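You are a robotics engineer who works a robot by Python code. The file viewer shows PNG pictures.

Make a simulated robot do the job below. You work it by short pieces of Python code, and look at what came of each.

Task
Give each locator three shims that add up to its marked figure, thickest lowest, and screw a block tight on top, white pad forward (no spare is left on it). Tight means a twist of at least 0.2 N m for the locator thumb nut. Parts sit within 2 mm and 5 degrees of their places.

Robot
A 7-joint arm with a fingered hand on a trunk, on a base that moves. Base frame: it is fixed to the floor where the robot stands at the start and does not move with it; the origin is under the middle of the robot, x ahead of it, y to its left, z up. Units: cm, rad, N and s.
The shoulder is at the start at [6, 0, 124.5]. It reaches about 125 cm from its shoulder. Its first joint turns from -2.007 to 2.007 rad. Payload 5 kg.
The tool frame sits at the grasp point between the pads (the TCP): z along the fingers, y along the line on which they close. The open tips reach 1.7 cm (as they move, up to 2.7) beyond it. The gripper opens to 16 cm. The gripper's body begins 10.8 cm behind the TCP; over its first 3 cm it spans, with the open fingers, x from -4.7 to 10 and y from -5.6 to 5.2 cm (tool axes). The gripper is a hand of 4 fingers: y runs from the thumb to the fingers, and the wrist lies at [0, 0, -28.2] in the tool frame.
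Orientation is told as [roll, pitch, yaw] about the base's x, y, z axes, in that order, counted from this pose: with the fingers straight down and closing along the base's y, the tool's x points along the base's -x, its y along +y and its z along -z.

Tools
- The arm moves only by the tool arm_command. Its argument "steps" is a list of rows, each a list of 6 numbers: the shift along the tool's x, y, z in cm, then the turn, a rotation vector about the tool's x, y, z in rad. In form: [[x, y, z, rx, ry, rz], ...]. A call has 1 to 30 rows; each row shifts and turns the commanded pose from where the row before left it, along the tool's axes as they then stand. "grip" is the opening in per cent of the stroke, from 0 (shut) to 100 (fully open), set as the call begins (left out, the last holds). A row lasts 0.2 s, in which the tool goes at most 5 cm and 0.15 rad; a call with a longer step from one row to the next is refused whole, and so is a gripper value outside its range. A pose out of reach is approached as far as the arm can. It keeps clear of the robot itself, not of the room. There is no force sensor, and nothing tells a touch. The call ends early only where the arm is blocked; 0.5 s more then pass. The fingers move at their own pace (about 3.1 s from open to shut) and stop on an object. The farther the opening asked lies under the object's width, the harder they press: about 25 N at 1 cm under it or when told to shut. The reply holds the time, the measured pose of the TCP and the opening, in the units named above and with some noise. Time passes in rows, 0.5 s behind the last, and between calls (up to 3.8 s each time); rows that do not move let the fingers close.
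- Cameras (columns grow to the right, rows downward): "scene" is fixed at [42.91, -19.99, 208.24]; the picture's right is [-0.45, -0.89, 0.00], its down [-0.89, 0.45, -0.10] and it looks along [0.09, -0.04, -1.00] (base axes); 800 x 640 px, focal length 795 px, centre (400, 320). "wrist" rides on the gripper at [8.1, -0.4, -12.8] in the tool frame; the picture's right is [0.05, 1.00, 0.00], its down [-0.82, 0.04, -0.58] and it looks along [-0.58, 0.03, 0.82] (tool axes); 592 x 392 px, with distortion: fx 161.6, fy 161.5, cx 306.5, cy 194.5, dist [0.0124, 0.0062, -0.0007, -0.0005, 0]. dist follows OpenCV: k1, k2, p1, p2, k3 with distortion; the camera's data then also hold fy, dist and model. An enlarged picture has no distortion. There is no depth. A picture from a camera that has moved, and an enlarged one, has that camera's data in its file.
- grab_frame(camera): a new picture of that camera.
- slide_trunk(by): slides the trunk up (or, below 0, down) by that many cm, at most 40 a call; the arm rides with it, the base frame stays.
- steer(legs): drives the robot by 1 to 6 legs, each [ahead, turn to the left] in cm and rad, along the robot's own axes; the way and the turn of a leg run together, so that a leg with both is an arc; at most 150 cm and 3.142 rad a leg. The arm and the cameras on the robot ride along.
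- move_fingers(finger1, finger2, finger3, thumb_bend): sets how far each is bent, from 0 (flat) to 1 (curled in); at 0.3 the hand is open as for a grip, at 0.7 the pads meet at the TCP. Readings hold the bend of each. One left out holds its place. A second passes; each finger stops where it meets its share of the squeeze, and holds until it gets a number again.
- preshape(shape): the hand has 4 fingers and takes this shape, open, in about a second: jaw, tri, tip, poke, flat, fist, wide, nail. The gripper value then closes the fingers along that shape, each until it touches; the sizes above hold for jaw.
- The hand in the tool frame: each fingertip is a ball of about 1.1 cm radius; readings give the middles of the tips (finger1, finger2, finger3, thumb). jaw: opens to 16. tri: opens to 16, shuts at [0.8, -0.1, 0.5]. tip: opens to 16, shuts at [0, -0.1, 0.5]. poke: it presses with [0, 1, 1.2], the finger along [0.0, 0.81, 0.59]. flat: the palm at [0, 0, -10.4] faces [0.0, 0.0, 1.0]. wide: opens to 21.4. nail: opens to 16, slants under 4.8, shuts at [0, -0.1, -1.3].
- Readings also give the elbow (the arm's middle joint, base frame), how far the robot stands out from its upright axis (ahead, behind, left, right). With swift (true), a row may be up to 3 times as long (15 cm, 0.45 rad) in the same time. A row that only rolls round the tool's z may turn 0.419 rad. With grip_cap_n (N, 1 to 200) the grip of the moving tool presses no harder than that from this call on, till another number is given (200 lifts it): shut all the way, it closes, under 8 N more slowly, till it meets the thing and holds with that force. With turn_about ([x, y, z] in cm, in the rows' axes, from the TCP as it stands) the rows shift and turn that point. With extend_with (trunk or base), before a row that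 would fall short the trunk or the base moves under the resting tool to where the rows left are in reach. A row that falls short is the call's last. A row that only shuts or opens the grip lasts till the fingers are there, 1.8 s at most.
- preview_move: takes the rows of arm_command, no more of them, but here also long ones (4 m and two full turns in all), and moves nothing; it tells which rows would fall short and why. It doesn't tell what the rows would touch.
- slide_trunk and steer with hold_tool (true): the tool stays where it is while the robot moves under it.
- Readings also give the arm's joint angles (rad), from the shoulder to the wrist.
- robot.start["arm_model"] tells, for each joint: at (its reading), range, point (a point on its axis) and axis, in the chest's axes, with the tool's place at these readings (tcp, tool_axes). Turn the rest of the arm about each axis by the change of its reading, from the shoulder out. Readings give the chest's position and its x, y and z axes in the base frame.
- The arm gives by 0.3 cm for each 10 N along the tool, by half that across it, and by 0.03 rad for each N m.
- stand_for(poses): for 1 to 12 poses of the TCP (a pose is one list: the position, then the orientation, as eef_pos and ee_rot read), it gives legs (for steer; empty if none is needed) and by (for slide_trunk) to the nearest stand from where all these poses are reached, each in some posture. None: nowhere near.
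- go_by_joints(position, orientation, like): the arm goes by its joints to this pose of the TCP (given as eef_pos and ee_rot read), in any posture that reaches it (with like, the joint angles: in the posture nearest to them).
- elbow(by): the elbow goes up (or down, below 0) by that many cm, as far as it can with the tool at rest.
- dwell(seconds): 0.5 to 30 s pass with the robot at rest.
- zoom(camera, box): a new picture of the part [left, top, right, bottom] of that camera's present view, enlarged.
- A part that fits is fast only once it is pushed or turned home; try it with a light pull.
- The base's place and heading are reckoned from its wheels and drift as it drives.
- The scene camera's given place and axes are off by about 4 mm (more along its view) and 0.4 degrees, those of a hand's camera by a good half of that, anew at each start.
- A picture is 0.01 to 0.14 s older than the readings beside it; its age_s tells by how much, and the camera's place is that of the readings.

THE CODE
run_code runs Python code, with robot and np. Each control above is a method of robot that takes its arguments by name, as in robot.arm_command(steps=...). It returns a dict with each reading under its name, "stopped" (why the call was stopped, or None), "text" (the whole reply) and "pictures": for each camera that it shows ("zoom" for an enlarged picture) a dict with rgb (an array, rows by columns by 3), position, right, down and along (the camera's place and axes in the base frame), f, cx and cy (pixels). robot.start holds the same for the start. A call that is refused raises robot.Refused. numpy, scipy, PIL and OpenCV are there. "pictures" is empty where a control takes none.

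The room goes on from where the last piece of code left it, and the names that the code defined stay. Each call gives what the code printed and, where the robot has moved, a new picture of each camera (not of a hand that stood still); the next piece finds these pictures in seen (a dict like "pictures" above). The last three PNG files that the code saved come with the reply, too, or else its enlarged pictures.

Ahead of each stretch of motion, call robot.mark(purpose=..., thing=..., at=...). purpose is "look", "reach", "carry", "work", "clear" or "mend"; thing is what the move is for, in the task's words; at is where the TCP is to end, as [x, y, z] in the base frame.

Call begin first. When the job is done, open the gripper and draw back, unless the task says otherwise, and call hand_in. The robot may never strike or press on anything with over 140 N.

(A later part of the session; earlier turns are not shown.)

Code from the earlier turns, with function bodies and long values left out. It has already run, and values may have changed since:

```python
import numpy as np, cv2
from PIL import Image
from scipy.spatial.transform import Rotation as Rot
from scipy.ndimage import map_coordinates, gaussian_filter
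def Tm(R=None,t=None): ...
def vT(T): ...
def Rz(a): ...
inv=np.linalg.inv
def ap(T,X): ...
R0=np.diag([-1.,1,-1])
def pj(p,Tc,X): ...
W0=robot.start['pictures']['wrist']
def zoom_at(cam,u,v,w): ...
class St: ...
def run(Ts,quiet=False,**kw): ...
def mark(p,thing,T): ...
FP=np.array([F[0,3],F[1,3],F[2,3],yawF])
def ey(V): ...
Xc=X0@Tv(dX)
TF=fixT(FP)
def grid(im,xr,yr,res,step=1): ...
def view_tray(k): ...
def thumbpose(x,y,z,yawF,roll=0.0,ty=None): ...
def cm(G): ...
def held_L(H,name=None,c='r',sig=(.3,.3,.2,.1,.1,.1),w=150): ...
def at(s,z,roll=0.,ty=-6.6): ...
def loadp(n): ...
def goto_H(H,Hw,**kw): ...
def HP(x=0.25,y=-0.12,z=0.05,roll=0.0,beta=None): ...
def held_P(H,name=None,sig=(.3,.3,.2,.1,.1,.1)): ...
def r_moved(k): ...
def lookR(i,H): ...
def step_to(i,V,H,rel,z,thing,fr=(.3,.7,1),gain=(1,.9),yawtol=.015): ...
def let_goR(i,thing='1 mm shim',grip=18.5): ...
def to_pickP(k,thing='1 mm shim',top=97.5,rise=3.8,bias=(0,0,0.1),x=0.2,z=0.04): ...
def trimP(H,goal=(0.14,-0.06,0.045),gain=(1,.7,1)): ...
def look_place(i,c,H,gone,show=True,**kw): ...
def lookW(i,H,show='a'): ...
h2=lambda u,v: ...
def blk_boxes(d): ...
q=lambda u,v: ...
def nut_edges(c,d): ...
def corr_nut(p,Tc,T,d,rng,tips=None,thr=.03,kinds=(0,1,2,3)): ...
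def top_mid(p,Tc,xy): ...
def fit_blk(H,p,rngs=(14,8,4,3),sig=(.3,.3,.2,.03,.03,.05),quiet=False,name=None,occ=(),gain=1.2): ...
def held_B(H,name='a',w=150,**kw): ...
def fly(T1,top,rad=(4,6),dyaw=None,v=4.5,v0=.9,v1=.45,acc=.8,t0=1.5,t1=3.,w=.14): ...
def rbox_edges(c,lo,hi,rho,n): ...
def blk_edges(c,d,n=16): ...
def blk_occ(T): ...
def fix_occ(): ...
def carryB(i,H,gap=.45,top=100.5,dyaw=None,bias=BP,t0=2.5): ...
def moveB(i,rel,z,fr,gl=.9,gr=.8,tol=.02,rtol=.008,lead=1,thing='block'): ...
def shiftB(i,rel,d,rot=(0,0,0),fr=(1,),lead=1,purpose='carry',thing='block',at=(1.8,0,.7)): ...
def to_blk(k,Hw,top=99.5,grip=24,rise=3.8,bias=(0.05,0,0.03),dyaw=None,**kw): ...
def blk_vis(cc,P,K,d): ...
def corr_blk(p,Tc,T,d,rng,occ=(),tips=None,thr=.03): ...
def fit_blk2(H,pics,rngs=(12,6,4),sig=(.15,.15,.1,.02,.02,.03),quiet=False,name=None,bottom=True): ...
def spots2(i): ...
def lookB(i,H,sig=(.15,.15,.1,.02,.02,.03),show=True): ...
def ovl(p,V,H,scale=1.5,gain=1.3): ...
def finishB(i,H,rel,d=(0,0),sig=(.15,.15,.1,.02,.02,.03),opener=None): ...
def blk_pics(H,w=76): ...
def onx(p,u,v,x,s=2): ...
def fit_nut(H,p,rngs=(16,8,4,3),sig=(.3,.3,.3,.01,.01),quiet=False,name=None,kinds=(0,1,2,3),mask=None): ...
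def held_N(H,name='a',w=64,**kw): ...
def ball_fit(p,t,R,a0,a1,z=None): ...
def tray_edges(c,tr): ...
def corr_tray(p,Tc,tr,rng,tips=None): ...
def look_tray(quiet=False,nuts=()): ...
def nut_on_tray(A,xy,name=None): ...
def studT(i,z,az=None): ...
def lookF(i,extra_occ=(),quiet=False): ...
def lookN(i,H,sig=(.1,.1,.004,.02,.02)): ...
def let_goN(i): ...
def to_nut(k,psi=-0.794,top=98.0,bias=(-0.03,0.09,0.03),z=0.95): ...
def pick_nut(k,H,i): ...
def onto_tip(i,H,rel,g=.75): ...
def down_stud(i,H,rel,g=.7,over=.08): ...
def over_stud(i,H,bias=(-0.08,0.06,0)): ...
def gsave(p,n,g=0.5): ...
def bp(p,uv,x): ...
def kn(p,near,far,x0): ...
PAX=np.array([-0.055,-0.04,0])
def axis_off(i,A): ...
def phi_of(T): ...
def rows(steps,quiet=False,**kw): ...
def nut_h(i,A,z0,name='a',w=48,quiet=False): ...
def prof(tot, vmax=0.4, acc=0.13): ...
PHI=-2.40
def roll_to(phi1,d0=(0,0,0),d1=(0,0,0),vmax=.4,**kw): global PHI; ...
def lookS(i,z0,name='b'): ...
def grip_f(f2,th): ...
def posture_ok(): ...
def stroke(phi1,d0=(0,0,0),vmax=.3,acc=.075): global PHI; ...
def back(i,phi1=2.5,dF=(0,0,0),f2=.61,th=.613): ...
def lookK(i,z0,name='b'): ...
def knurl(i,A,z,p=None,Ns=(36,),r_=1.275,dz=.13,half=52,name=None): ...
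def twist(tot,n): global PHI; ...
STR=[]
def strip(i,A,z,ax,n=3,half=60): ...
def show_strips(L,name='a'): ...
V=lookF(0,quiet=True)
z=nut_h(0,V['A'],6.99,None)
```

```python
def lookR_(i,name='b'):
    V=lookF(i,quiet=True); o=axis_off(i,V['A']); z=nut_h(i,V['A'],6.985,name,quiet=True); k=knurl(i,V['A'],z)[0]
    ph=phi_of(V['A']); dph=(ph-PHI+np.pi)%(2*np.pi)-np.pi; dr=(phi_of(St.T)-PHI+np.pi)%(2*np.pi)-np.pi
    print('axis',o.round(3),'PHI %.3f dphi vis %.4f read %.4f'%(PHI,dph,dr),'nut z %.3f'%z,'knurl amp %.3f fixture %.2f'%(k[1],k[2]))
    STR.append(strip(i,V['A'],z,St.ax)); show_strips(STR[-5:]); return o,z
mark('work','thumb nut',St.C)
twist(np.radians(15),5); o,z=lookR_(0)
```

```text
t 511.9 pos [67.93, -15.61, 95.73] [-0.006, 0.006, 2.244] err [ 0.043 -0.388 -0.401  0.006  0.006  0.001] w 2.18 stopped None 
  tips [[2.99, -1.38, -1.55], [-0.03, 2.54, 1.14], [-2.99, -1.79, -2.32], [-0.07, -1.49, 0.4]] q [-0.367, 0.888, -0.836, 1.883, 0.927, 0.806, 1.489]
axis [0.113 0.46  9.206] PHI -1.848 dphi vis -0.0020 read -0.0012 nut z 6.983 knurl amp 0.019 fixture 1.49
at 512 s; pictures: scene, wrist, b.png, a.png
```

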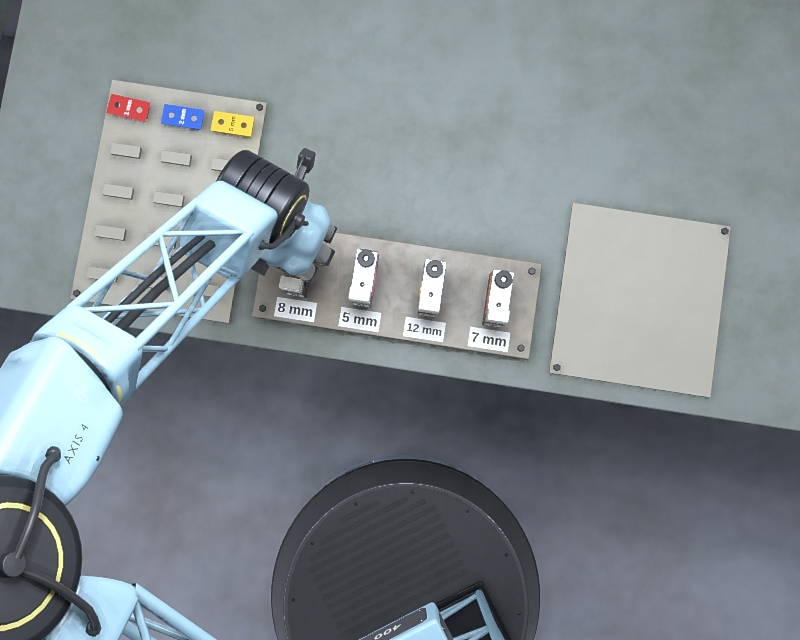

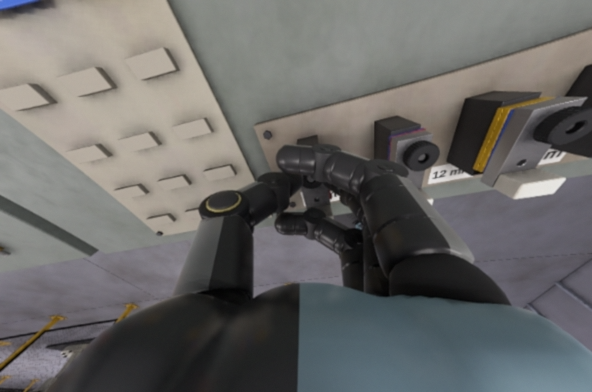

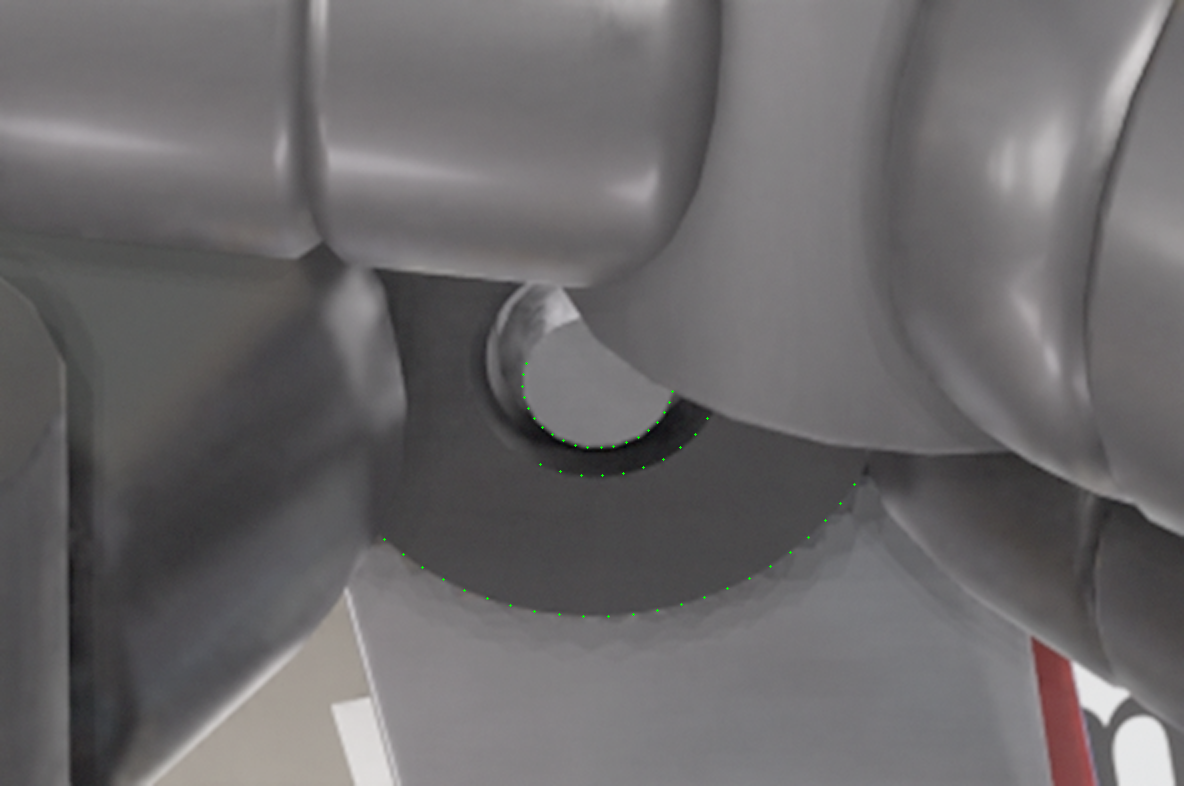

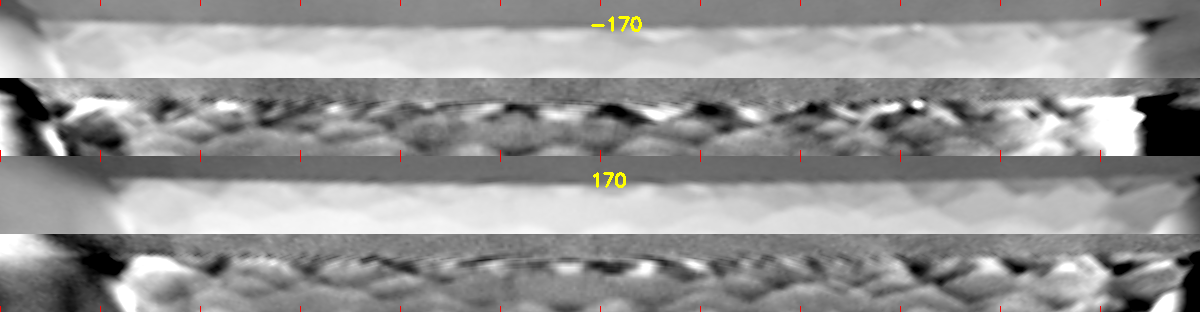

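```python
def lookR_(i,name='b',half=85):
    V=lookF(i,quiet=True); o=axis_off(i,V['A']); z=nut_h(i,V['A'],6.985,name,quiet=True)
    ph=phi_of(V['A']); dph=(ph-PHI+np.pi)%(2*np.pi)-np.pi; dr=(phi_of(St.T)-PHI+np.pi)%(2*np.pi)-np.pi
    print('axis',o.round(3),'PHI %.3f dphi vis %.4f read %.4f'%(PHI,dph,dr),'nut z %.3f'%z, 'teeth',teeth(i,V['A'],z))
    return o,z
def teeth(i,A,z,p=None,half=88):
    """tooth phase (deg mod 10, fixture frame) from the parts of the rim with a bright, plain background"""
    p=p or St.pn; T=inv(A)@studT(i,0); cam=ap(inv(T),Xc[:3,3]); a0=np.arctan2(-cam[1],-cam[0]); ax=St.ax
    a=a0+np.radians(np.linspace(-half,half,20*half+1)); g=gaussian_filter(p['rgb'].astype(float).mean(2),.7)
    def S(r):
        P=np.c_[ax[0]+r*np.cos(a),ax[1]+r*np.sin(a),np.full(len(a),z+1.07)]; uv=pj(p,Xc,ap(T,P)); return np.log(map_coordinates(g,[uv[:,1],uv[:,0]],order=1)+5)
    I=S(1.265); B=S(1.36); N_=S(1.1)
    from scipy.ndimage import minimum_filter1d
    good=minimum_filter1d((B-N_),60)>0.75
    w=gaussian_filter(good.astype(float),25)*good
    if w.sum()<120: return None
    m=gaussian_filter(I*w,50)/np.maximum(gaussian_filter(w,50),1e-6); c=(-(I-m)*w*np.exp(36j*a)).sum()/w.sum()
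    return 'phase %.2f amp %.3f arc %d'%(np.degrees(np.angle(c))/36%10,abs(c),good.sum()/10)
mark('work','thumb nut',St.C)
grip_f(.61,.613); print(posture_ok()); o,z=lookR_(0,'a')
roll_to(-1.10,d0=(0,0,.1),d1=(0,0,-.1)); o,z=lookR_(0)
```

```text
t 513.0 pos [67.44, -15.87, 95.48] [0.0, 0.006, 2.241] err [-0.06   0.157 -0.151 -0.     0.006  0.004] w 2.52 stopped None 
  tips [[2.99, -1.38, -1.55], [-0.02, 2.94, 0.69], [-2.99, -1.79, -2.32], [-0.02, -3.17, 0.38]] q [-0.367, 0.892, -0.836, 1.887, 0.925, 0.805, 1.489]
True
axis [-0.035  0.017  8.987] PHI -1.848 dphi vis -0.0057 read -0.0042 nut z 6.981 teeth phase 1.41 amp 0.233 arc 38
t 514.7 pos [67.62, -15.9, 95.4] [0.002, -0.003, 2.994] err [ 0.032  0.078 -0.071 -0.002 -0.003 -0.001] w 2.5 stopped None 
  tips [[2.99, -1.38, -1.55], [-0.02, 2.94, 0.69], [-2.99, -1.79, -2.32], [0.03, -3.06, 0.45]] q [-0.264, 0.822, -0.684, 1.88, 0.764, 0.724, 0.853]
axis [-0.007  0.061  8.889] PHI -1.100 dphi vis -0.0011 read 0.0007 nut z 6.977 teeth phase 1.49 amp 0.228 arc 52
at 515 s; pictures: scene, wrist, a.png, b.png
```

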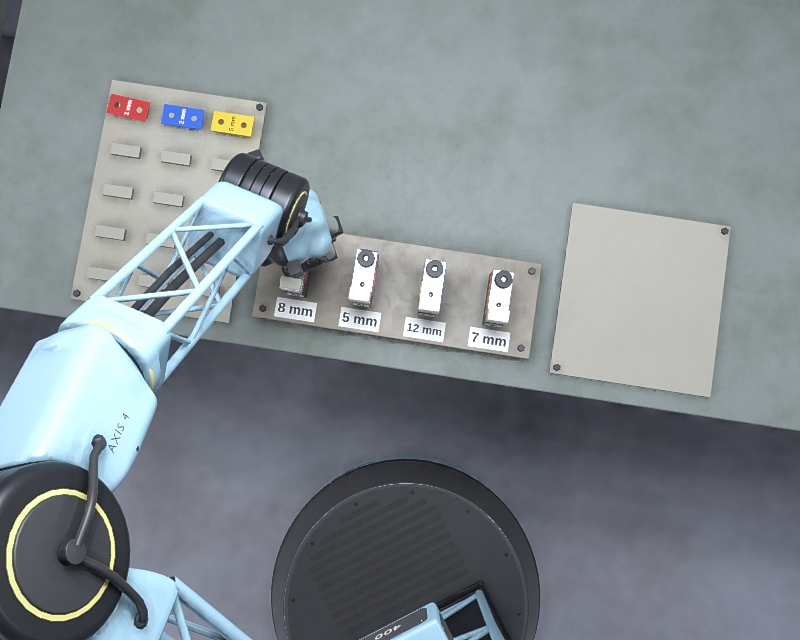

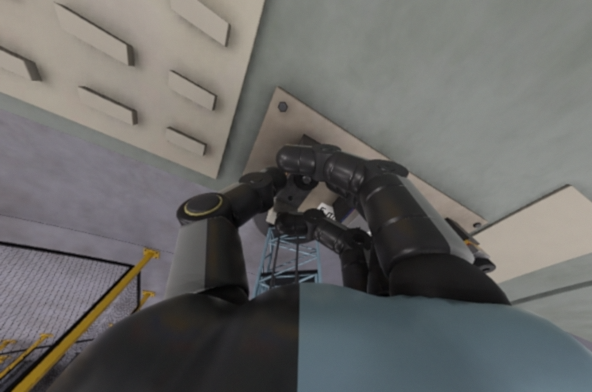

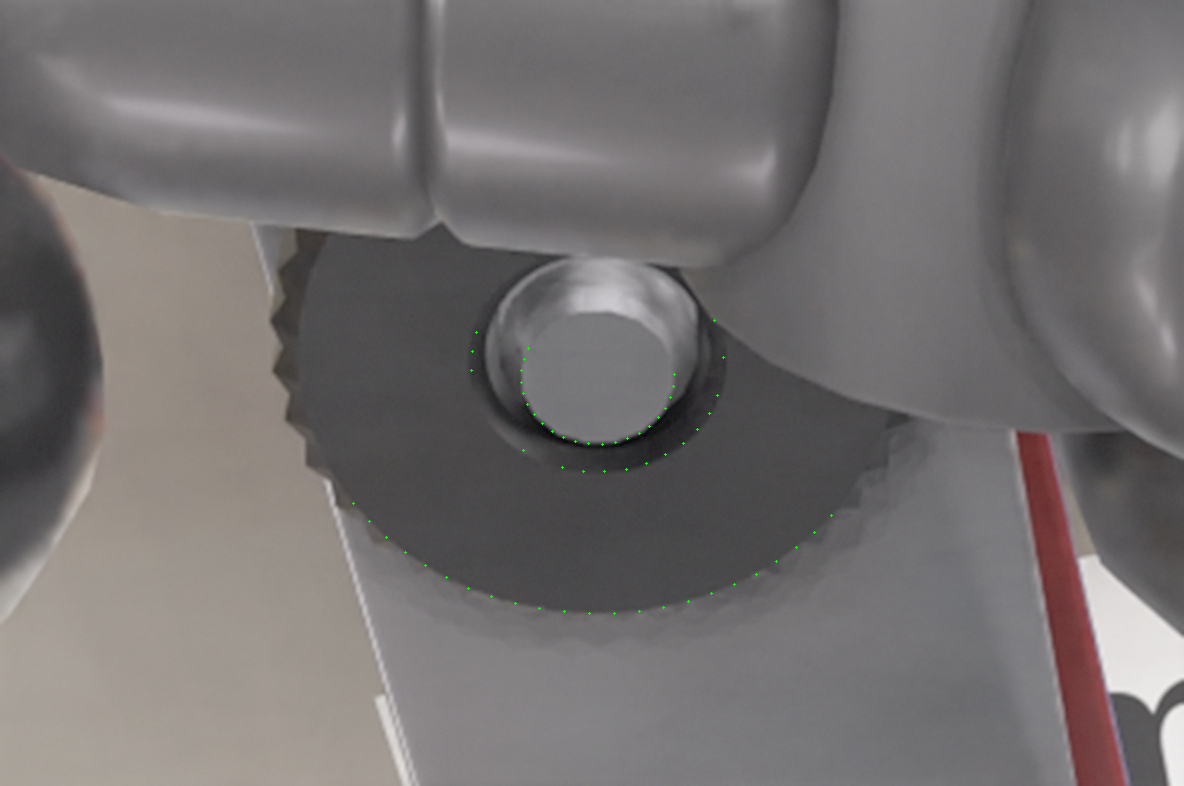

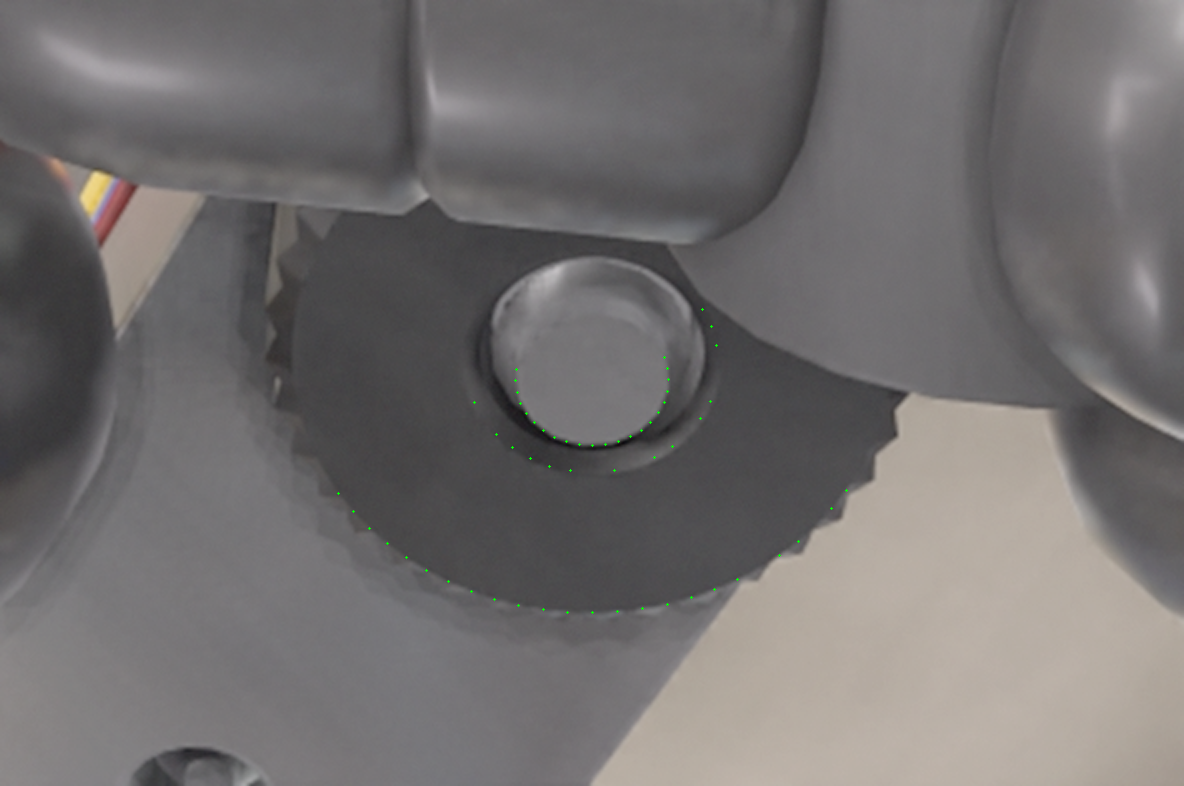

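```python
mark('work','thumb nut',St.C)
grip_f(.70,.68); print(posture_ok()); o,z=lookR_(0,None)
a=np.radians([4,8,8.5,8.5,8,5,3]); rows([[0,0,-.08 if k==0 else 0,0,0,x] for k,x in enumerate(a)]); PHI-=a.sum()
o,z=lookR_(0,'a')
```

```text
t 516.0 pos [67.69, -15.72, 95.88] [-0.002, -0.001, 2.99] err [ 0.075 -0.111 -0.551  0.002 -0.001  0.003] w 2.01 stopped None 
  tips [[2.99, -1.38, -1.55], [0.0, 1.77, 0.88], [-2.99, -1.79, -2.32], [0.08, -1.08, 0.1]] q [-0.264, 0.815, -0.686, 1.88, 0.764, 0.731, 0.853]
False
axis [-0.073  0.134  9.407] PHI -1.100 dphi vis -0.0040 read -0.0033 nut z 6.973 teeth phase 9.55 amp 0.119 arc 23
t 518.0 pos [67.18, -16.13, 95.97] [0.007, -0.002, 2.203] err [ 0.001  0.523 -0.561 -0.007 -0.002  0.005] w 2.89 stopped None 
  tips [[2.99, -1.38, -1.55], [0.08, 1.29, 0.68], [-2.99, -1.79, -2.32], [0.03, -3.38, 0.83]] q [-0.37, 0.892, -0.85, 1.881, 0.918, 0.824, 1.525]
axis [-0.073 -0.354  9.539] PHI -1.885 dphi vis -0.0041 read -0.0049 nut z 6.970 teeth phase 7.54 amp 0.208 arc 41
at 518 s; pictures: scene, wrist, a.png
```

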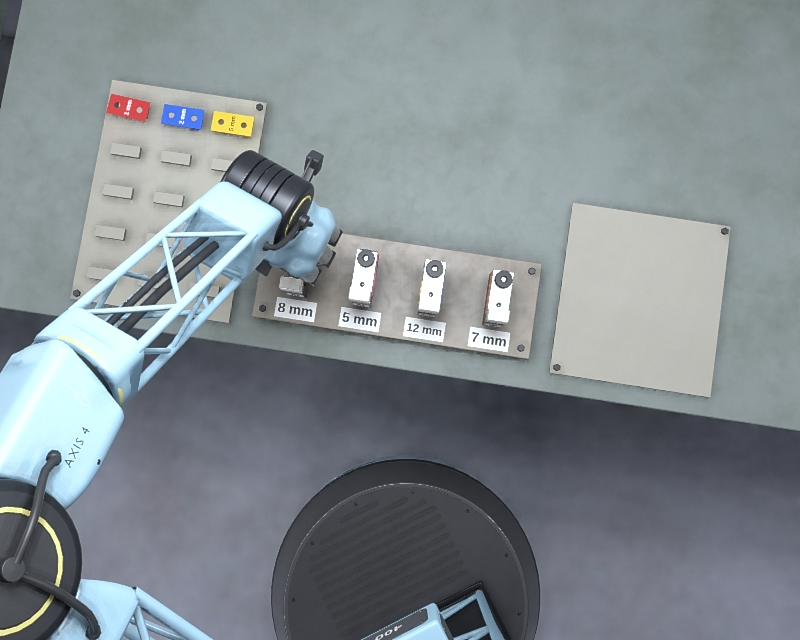

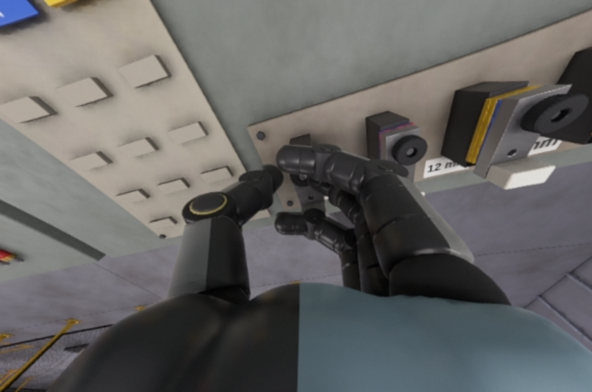

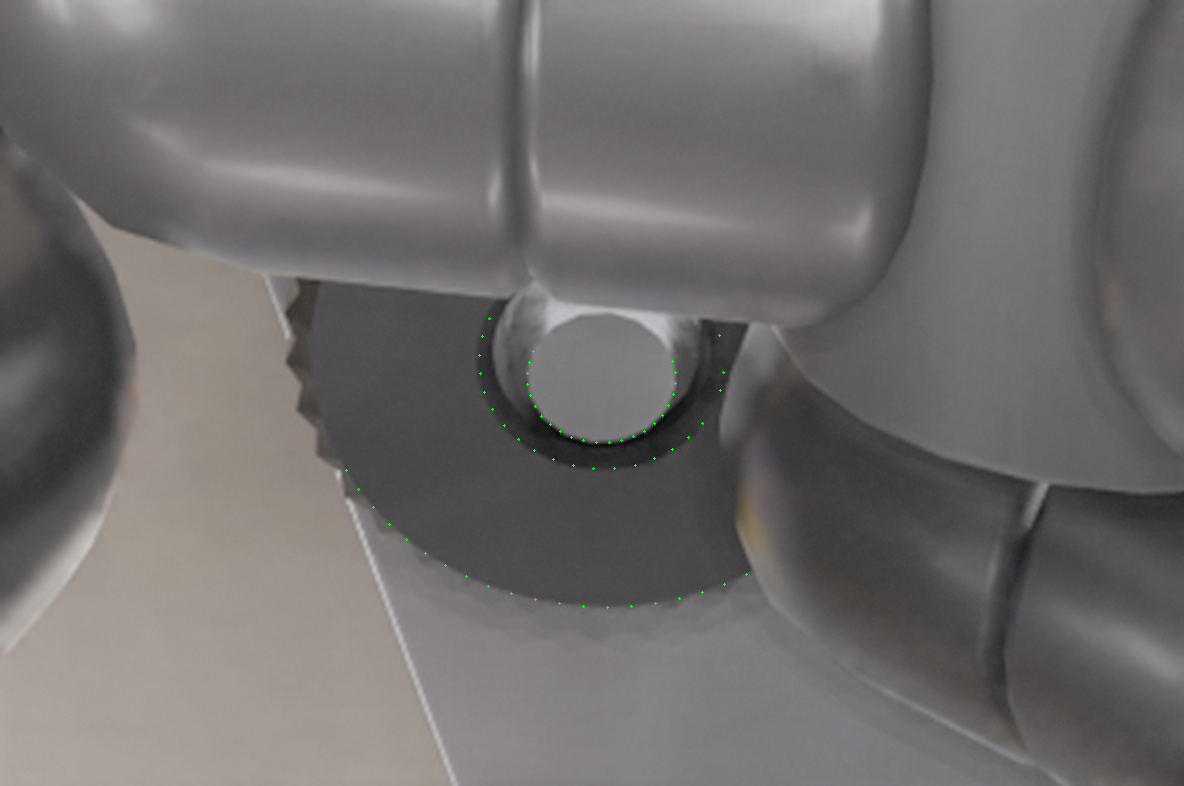

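```python
mark('mend','thumb nut',St.C)
grip_f(.61,.613); print(posture_ok(),St.r['bend']); o,z=lookR_(0,'a')
```

```text
t 519.2 pos [67.43, -15.74, 95.54] [0.004, -0.003, 2.205] err [-0.164  0.09  -0.131 -0.004 -0.003  0.003] w 2.54 stopped None 
  tips [[2.99, -1.38, -1.55], [0.06, 2.92, 0.69], [-2.99, -1.79, -2.32], [0.04, -3.12, 0.44]] q [-0.368, 0.897, -0.843, 1.881, 0.925, 0.819, 1.524]
True [0.83, 0.6, 0.86, 0.61]
axis [-0.03   0.004  9.048] PHI -1.885 dphi vis -0.0039 read -0.0029 nut z 6.974 teeth phase 7.50 amp 0.242 arc 38
at 519 s; pictures: scene, wrist, a.png
```

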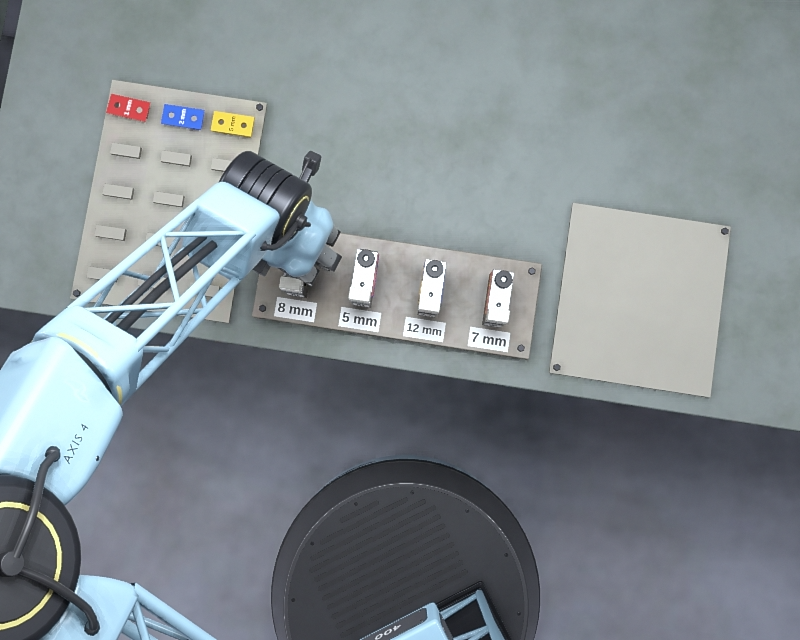

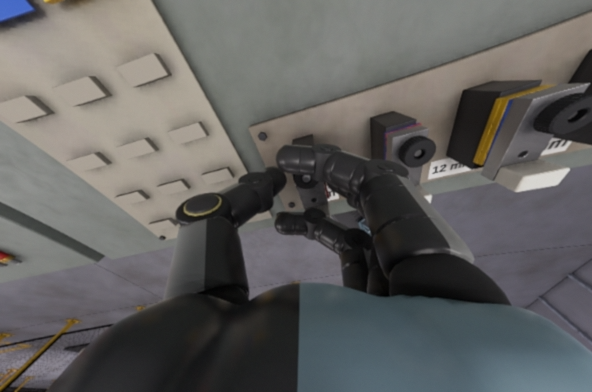

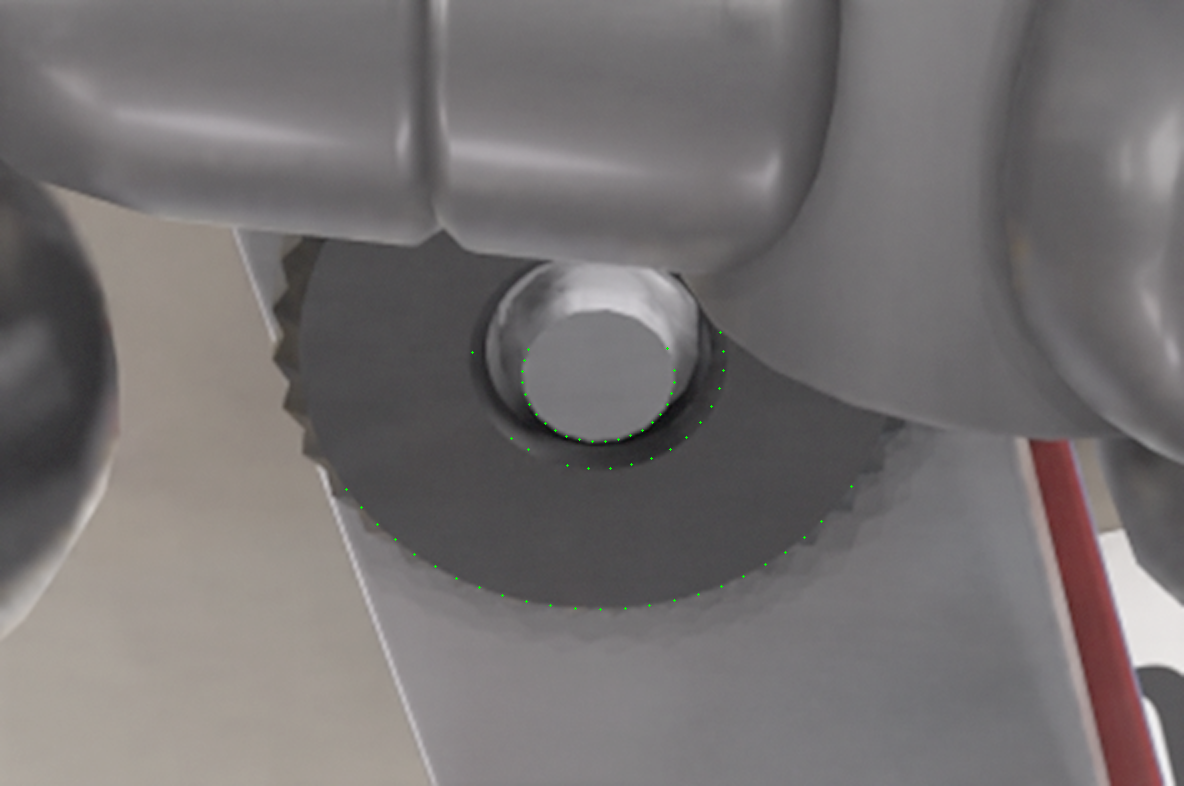

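```python
def z_avg(i,n=3):
    V=lookF(i,quiet=True); zs=[nut_h(i,V['A'],6.97,None,quiet=True) for k in range(n)]; return np.round(zs,3)
print(z_avg(0))
mark('work','thumb nut',St.C)
roll_to(-0.85,d0=(0,0,.3),d1=(0,0,-.16)); o,z=lookR_(0,None)
assert 9.05<o[2]<9.35
grip_f(.675,.661); o,z=lookR_(0,None); assert posture_ok()
stroke(-0.85-np.radians(95),vmax=.25); o,z=lookR_(0,'a')
```

```text
[6.974 6.975 6.975]
t 521.1 pos [67.59, -15.8, 95.69] [-0.002, -0.002, -3.04] err [-0.008 -0.019 -0.141  0.002 -0.002  0.   ] w 2.54 stopped None 
  tips [[2.99, -1.38, -1.55], [0.0, 2.92, 0.68], [-2.99, -1.79, -2.32], [0.04, -3.12, 0.44]] q [-0.229, 0.798, -0.637, 1.883, 0.714, 0.705, 0.639]
axis [-0.069  0.053  9.149] PHI -0.850 dphi vis -0.0005 read -0.0001 nut z 6.971 teeth phase 7.62 amp 0.212 arc 66
t 522.3 pos [67.49, -15.9, 95.78] [0.0, -0.002, -3.044] err [-0.117  0.07  -0.231  0.    -0.002  0.004] w 2.25 stopped None 
  tips [[2.99, -1.38, -1.55], [0.01, 2.05, 0.82], [-2.99, -1.79, -2.32], [-0.04, -2.01, 0.51]] q [-0.229, 0.798, -0.637, 1.883, 0.714, 0.707, 0.641]
axis [-0.038  0.004  9.226] PHI -0.850 dphi vis -0.0037 read -0.0041 nut z 6.965 teeth phase 7.84 amp 0.189 arc 49
t 524.8 pos [67.47, -15.98, 96.11] [-0.001, 0.004, 1.586] err [ 0.16   0.132 -0.561  0.001  0.004 -0.001] w 2.0 stopped None 
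  tips [[2.99, -1.38, -1.55], [-0.02, 1.38, 0.48], [-2.99, -1.79, -2.32], [0.0, -1.42, 0.1]] q [-0.442, 0.958, -0.965, 1.885, 1.031, 0.897, 2.072]
axis [ 0.026 -0.211  9.709] PHI -2.508 dphi vis -0.0010 read 0.0007 nut z 6.962 teeth phase 8.49 amp 0.083 arc 29
at 525 s; pictures: scene, wrist, a.png
```

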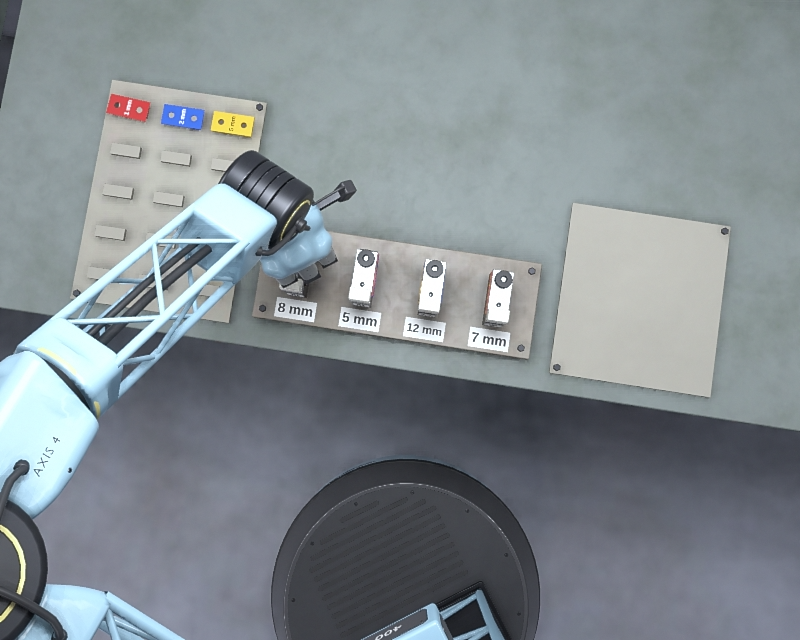

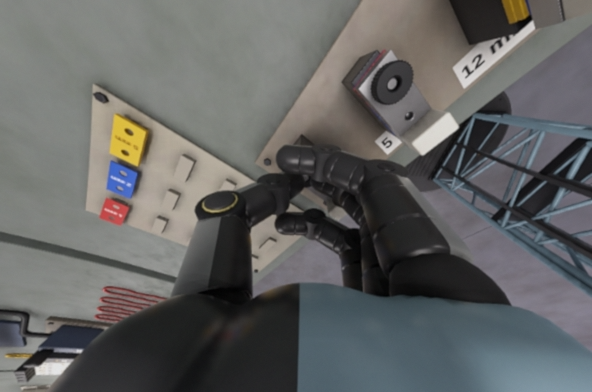

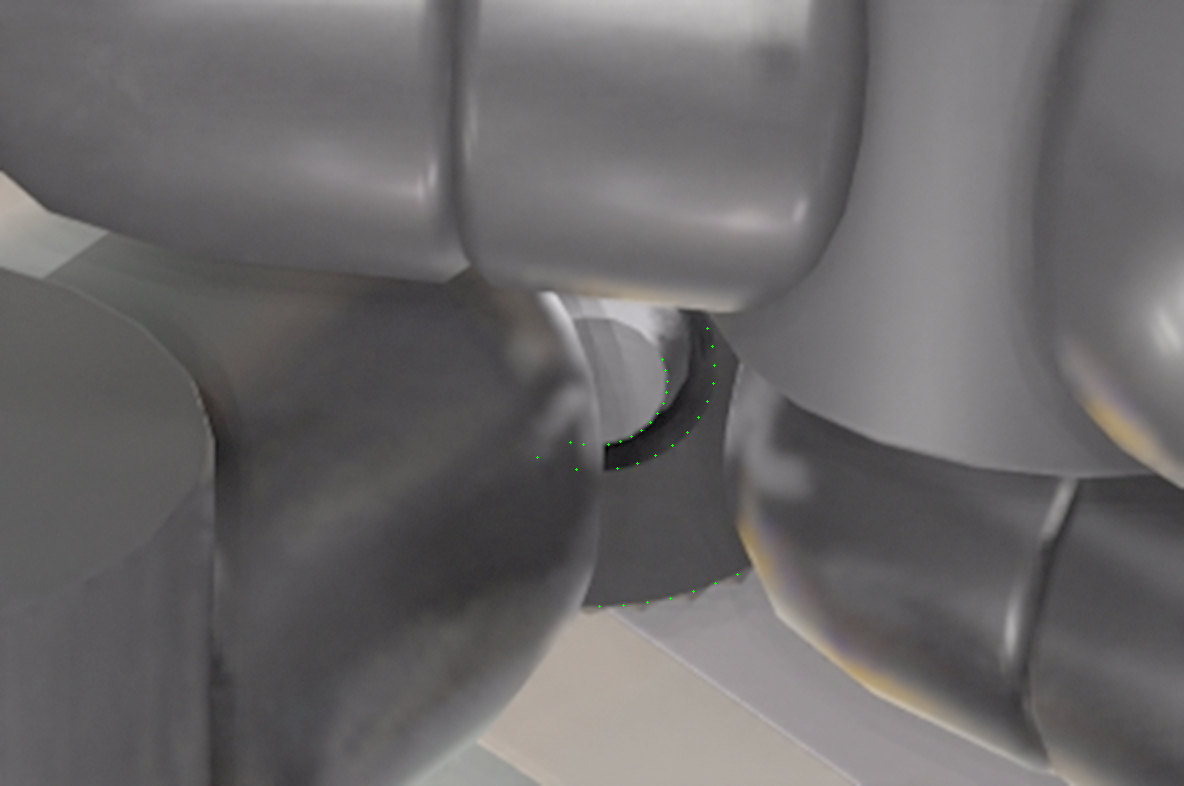

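```python
def poseS(i,phi,Z,tilt=0.,bias=None):
    T=Tm(Rz(phi-np.pi/2+FP[3])@R0,studT(i,Z)[:3,3])@Tm(t=[0,0,.8])@Tm(Rot.from_rotvec([-tilt,0,0]).as_matrix())@Tm(t=[0,0,-.8])@Tm(t=-PAX)
    return Tm(t=SBIAS if bias is None else bias)@T
def move_S(i,phi1,Z1,tilt1,Z0,tilt0,hump=.3,step=.135):
    global PHI
    n=max(3,int(np.ceil(abs(phi1-PHI)/step))+1); w=np.r_[.5,np.ones(n-2),.5]; u=np.cumsum(w)/w.sum(); s=u*u*(3-2*u)
    e=inv(poseS(i,PHI,Z0,tilt0)); d0=St.C[:3,3]-poseS(i,PHI,Z0,tilt0)[:3,3]
    Ts=[Tm(t=d0*(1-b)+[0,0,hump*np.sin(np.pi*a)])@poseS(i,PHI+(phi1-PHI)*a,Z0+(Z1-Z0)*b,tilt0+(tilt1-tilt0)*b) for a,b in zip(u,s)]
    run(Ts); PHI=phi1
def ballz(i,A):
    q=ap(inv(studT(i,0))@A,np.array(St.tips)[[1,3]]+[-.06,-.05,.15]); return 'finger r %.2f z %.2f, thumb r %.2f z %.2f'%(np.hypot(*q[0,:2]),q[0,2],np.hypot(*q[1,:2]),q[1,2])
def lookT(i,name='a'):
    V=lookF(i,quiet=True); o=ap(inv(studT(i,0))@V['A'],PAX+[0,0,.8])+[0,0,.8]; z=nut_h(i,V['A'],6.97,name,quiet=True)
    y=(inv(TF)@V['A'])[:3,1]; dph=(np.arctan2(y[1],y[0])-PHI+np.pi)%(2*np.pi)-np.pi
    print('axis',o.round(3),'PHI %.3f dphi %.4f q7 %.3f'%(PHI,dph,St.r['joint angles'][6]),'nut z %.3f'%z,'teeth',teeth(i,V['A'],z),'|',ballz(i,V['A'])); return o,z
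mark('work','thumb nut',St.C)
grip_f(.61,.61); print(posture_ok()); o,z=lookT(0)
SBIAS=np.zeros(3); SBIAS=St.C[:3,3]-poseS(0,PHI,9.17)[:3,3]; print('bias',SBIAS.round(3), vT(inv(poseS(0,PHI,9.17))@St.C))
```

```text
t 526.2 pos [67.76, -15.89, 95.76] [-0.002, 0.002, 1.584] err [ 0.074 -0.159 -0.211  0.002  0.002  0.001] w 2.48 stopped None 
  tips [[2.99, -1.38, -1.55], [-0.02, 2.93, 0.66], [-2.99, -1.79, -2.32], [0.0, -2.97, 0.4]] q [-0.438, 0.963, -0.958, 1.885, 1.038, 0.892, 2.07]
True
axis [0.068 0.017 9.222] PHI -2.508 dphi -0.0017 q7 2.070 nut z 6.984 teeth phase 8.17 amp 0.126 arc 128 | finger r 2.85 z 8.40, thumb r 3.04 z 8.69
bias [0.011 0.036 0.003] [ 0.  0.  0.  0.  0. -0.]
at 526 s; pictures: scene, wrist, a.png
```

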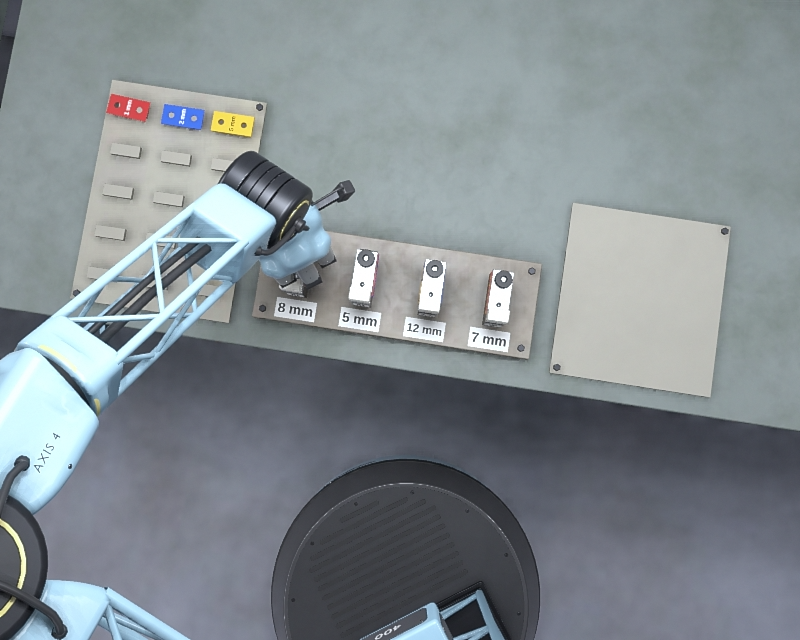

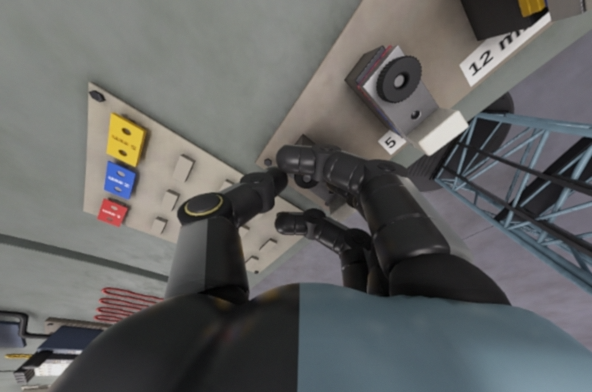

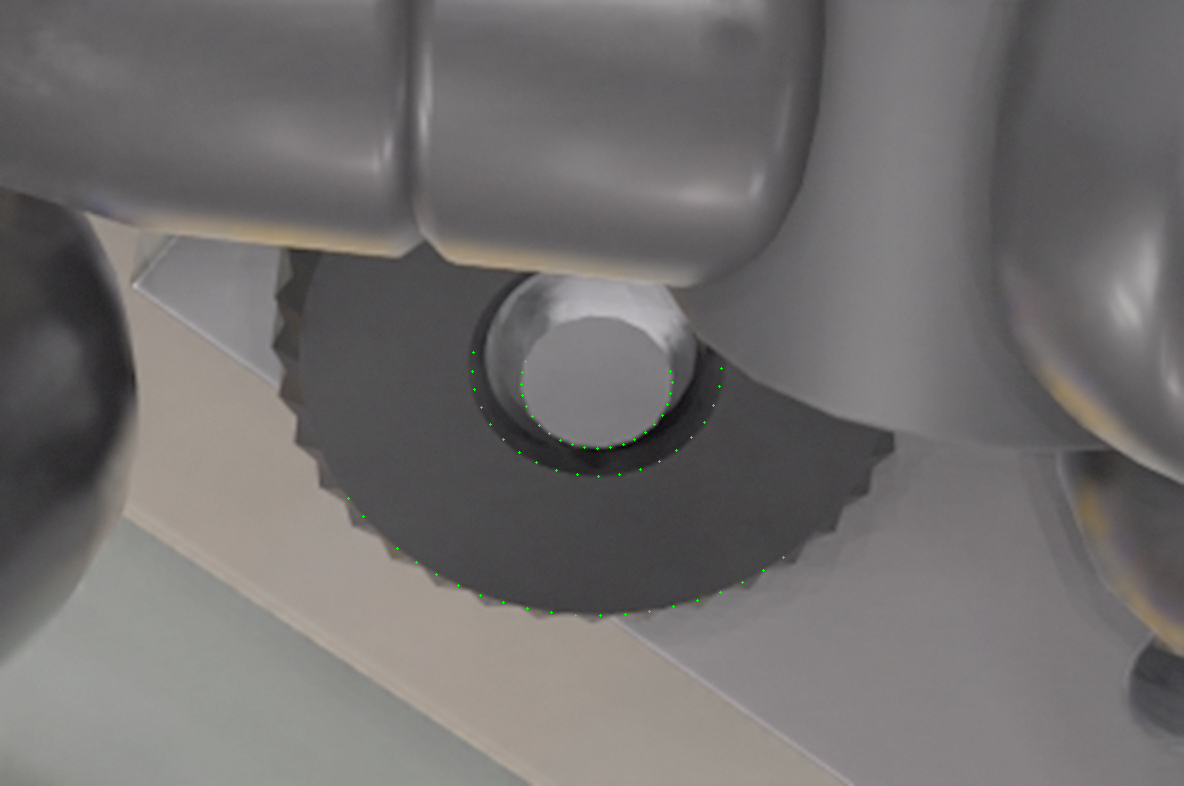

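```python
TILT=np.radians(5)
mark('work','thumb nut',poseS(0,-1.25,8.78,TILT))
move_S(0,-1.25,8.78,TILT,9.17,0.); o,z=lookT(0,'a')
```

```text
t 528.8 pos [67.65, -15.77, 95.23] [0.09, -0.001, 2.844] err [-0.042  0.039 -0.068 -0.003 -0.001 -0.001] w 2.49 stopped None 
  tips [[2.99, -1.38, -1.55], [-0.02, 2.93, 0.66], [-2.99, -1.79, -2.32], [0.0, -2.97, 0.4]] q [-0.349, 0.859, -0.752, 1.878, 0.733, 0.714, 1.066]
axis [-0.017  0.107  8.756] PHI -1.250 dphi 0.0002 q7 1.066 nut z 6.971 teeth phase 8.46 amp 0.246 arc 47 | finger r 2.80 z 8.21, thumb r 3.10 z 7.94
at 529 s; pictures: scene, wrist, a.png
```

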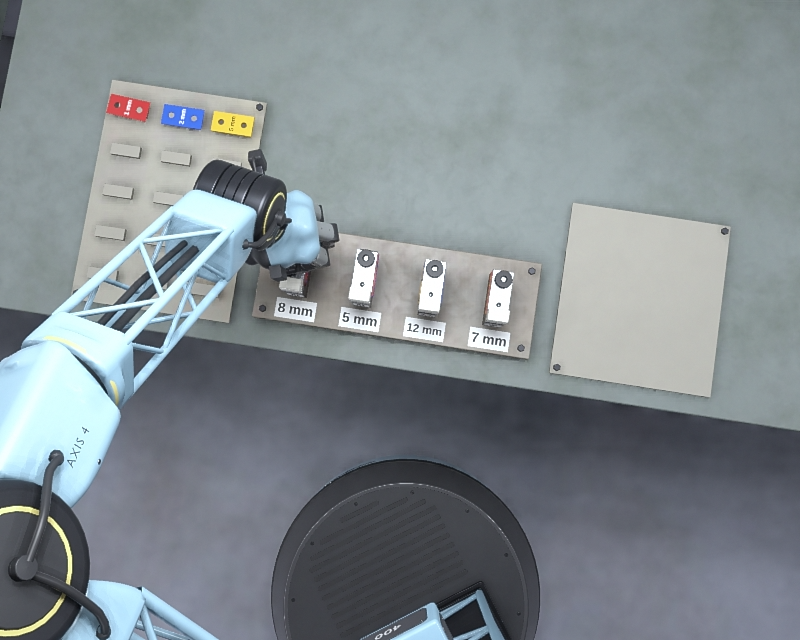

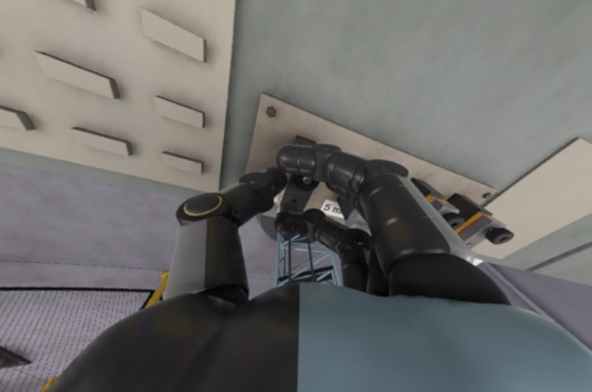

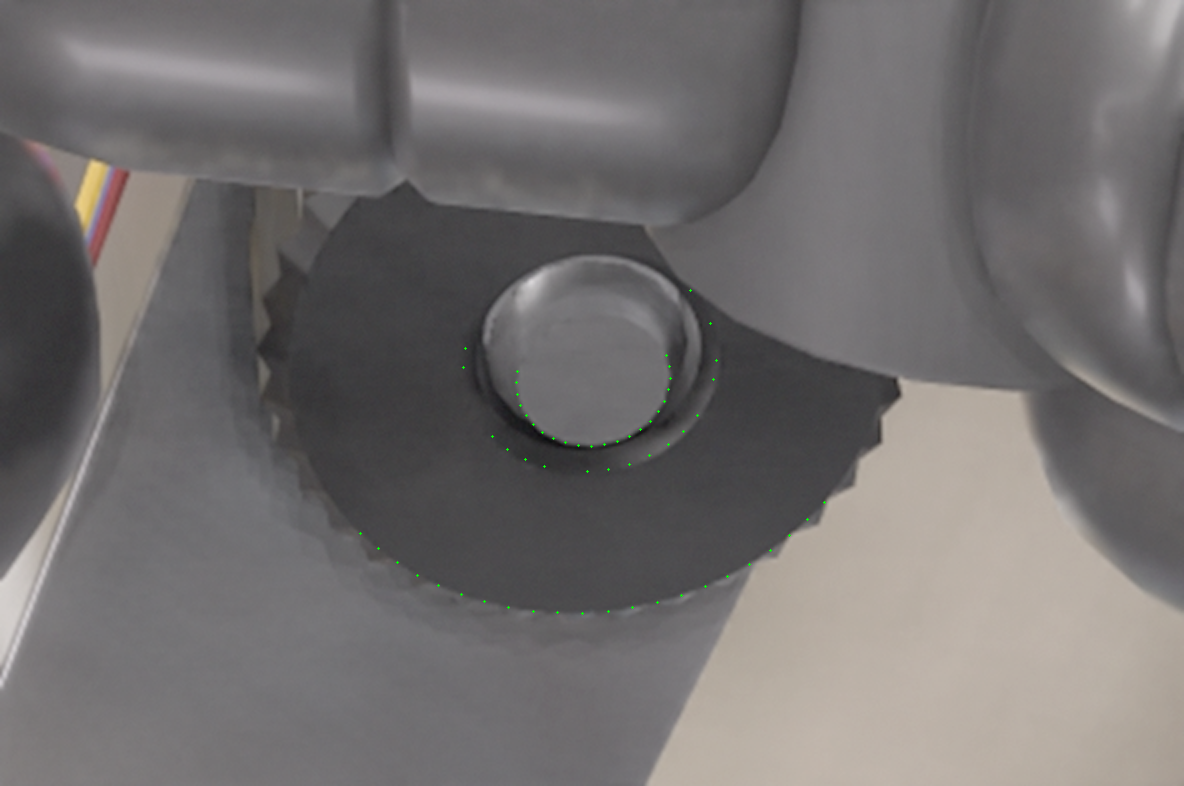

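```python
mark('work','thumb nut',St.C)
grip_f(.70,.69); print(posture_ok(),St.r['bend']); o,z=lookT(0,'a')
```

```text
t 530.1 pos [67.74, -15.27, 95.4] [0.087, 0.0, 2.845] err [-0.103 -0.448 -0.281  0.     0.    -0.002] w 2.24 stopped None 
  tips [[2.99, -1.38, -1.55], [0.07, 2.52, 1.09], [-2.99, -1.79, -2.32], [0.05, -1.61, 0.63]] q [-0.354, 0.859, -0.752, 1.874, 0.733, 0.717, 1.072]
True [0.83, 0.61, 0.86, 0.7]
axis [-0.159  0.546  8.822] PHI -1.250 dphi 0.0000 q7 1.072 nut z 6.961 teeth phase 8.47 amp 0.212 arc 33 | finger r 1.97 z 7.81, thumb r 2.18 z 7.90
at 530 s; pictures: scene, wrist, a.png
```

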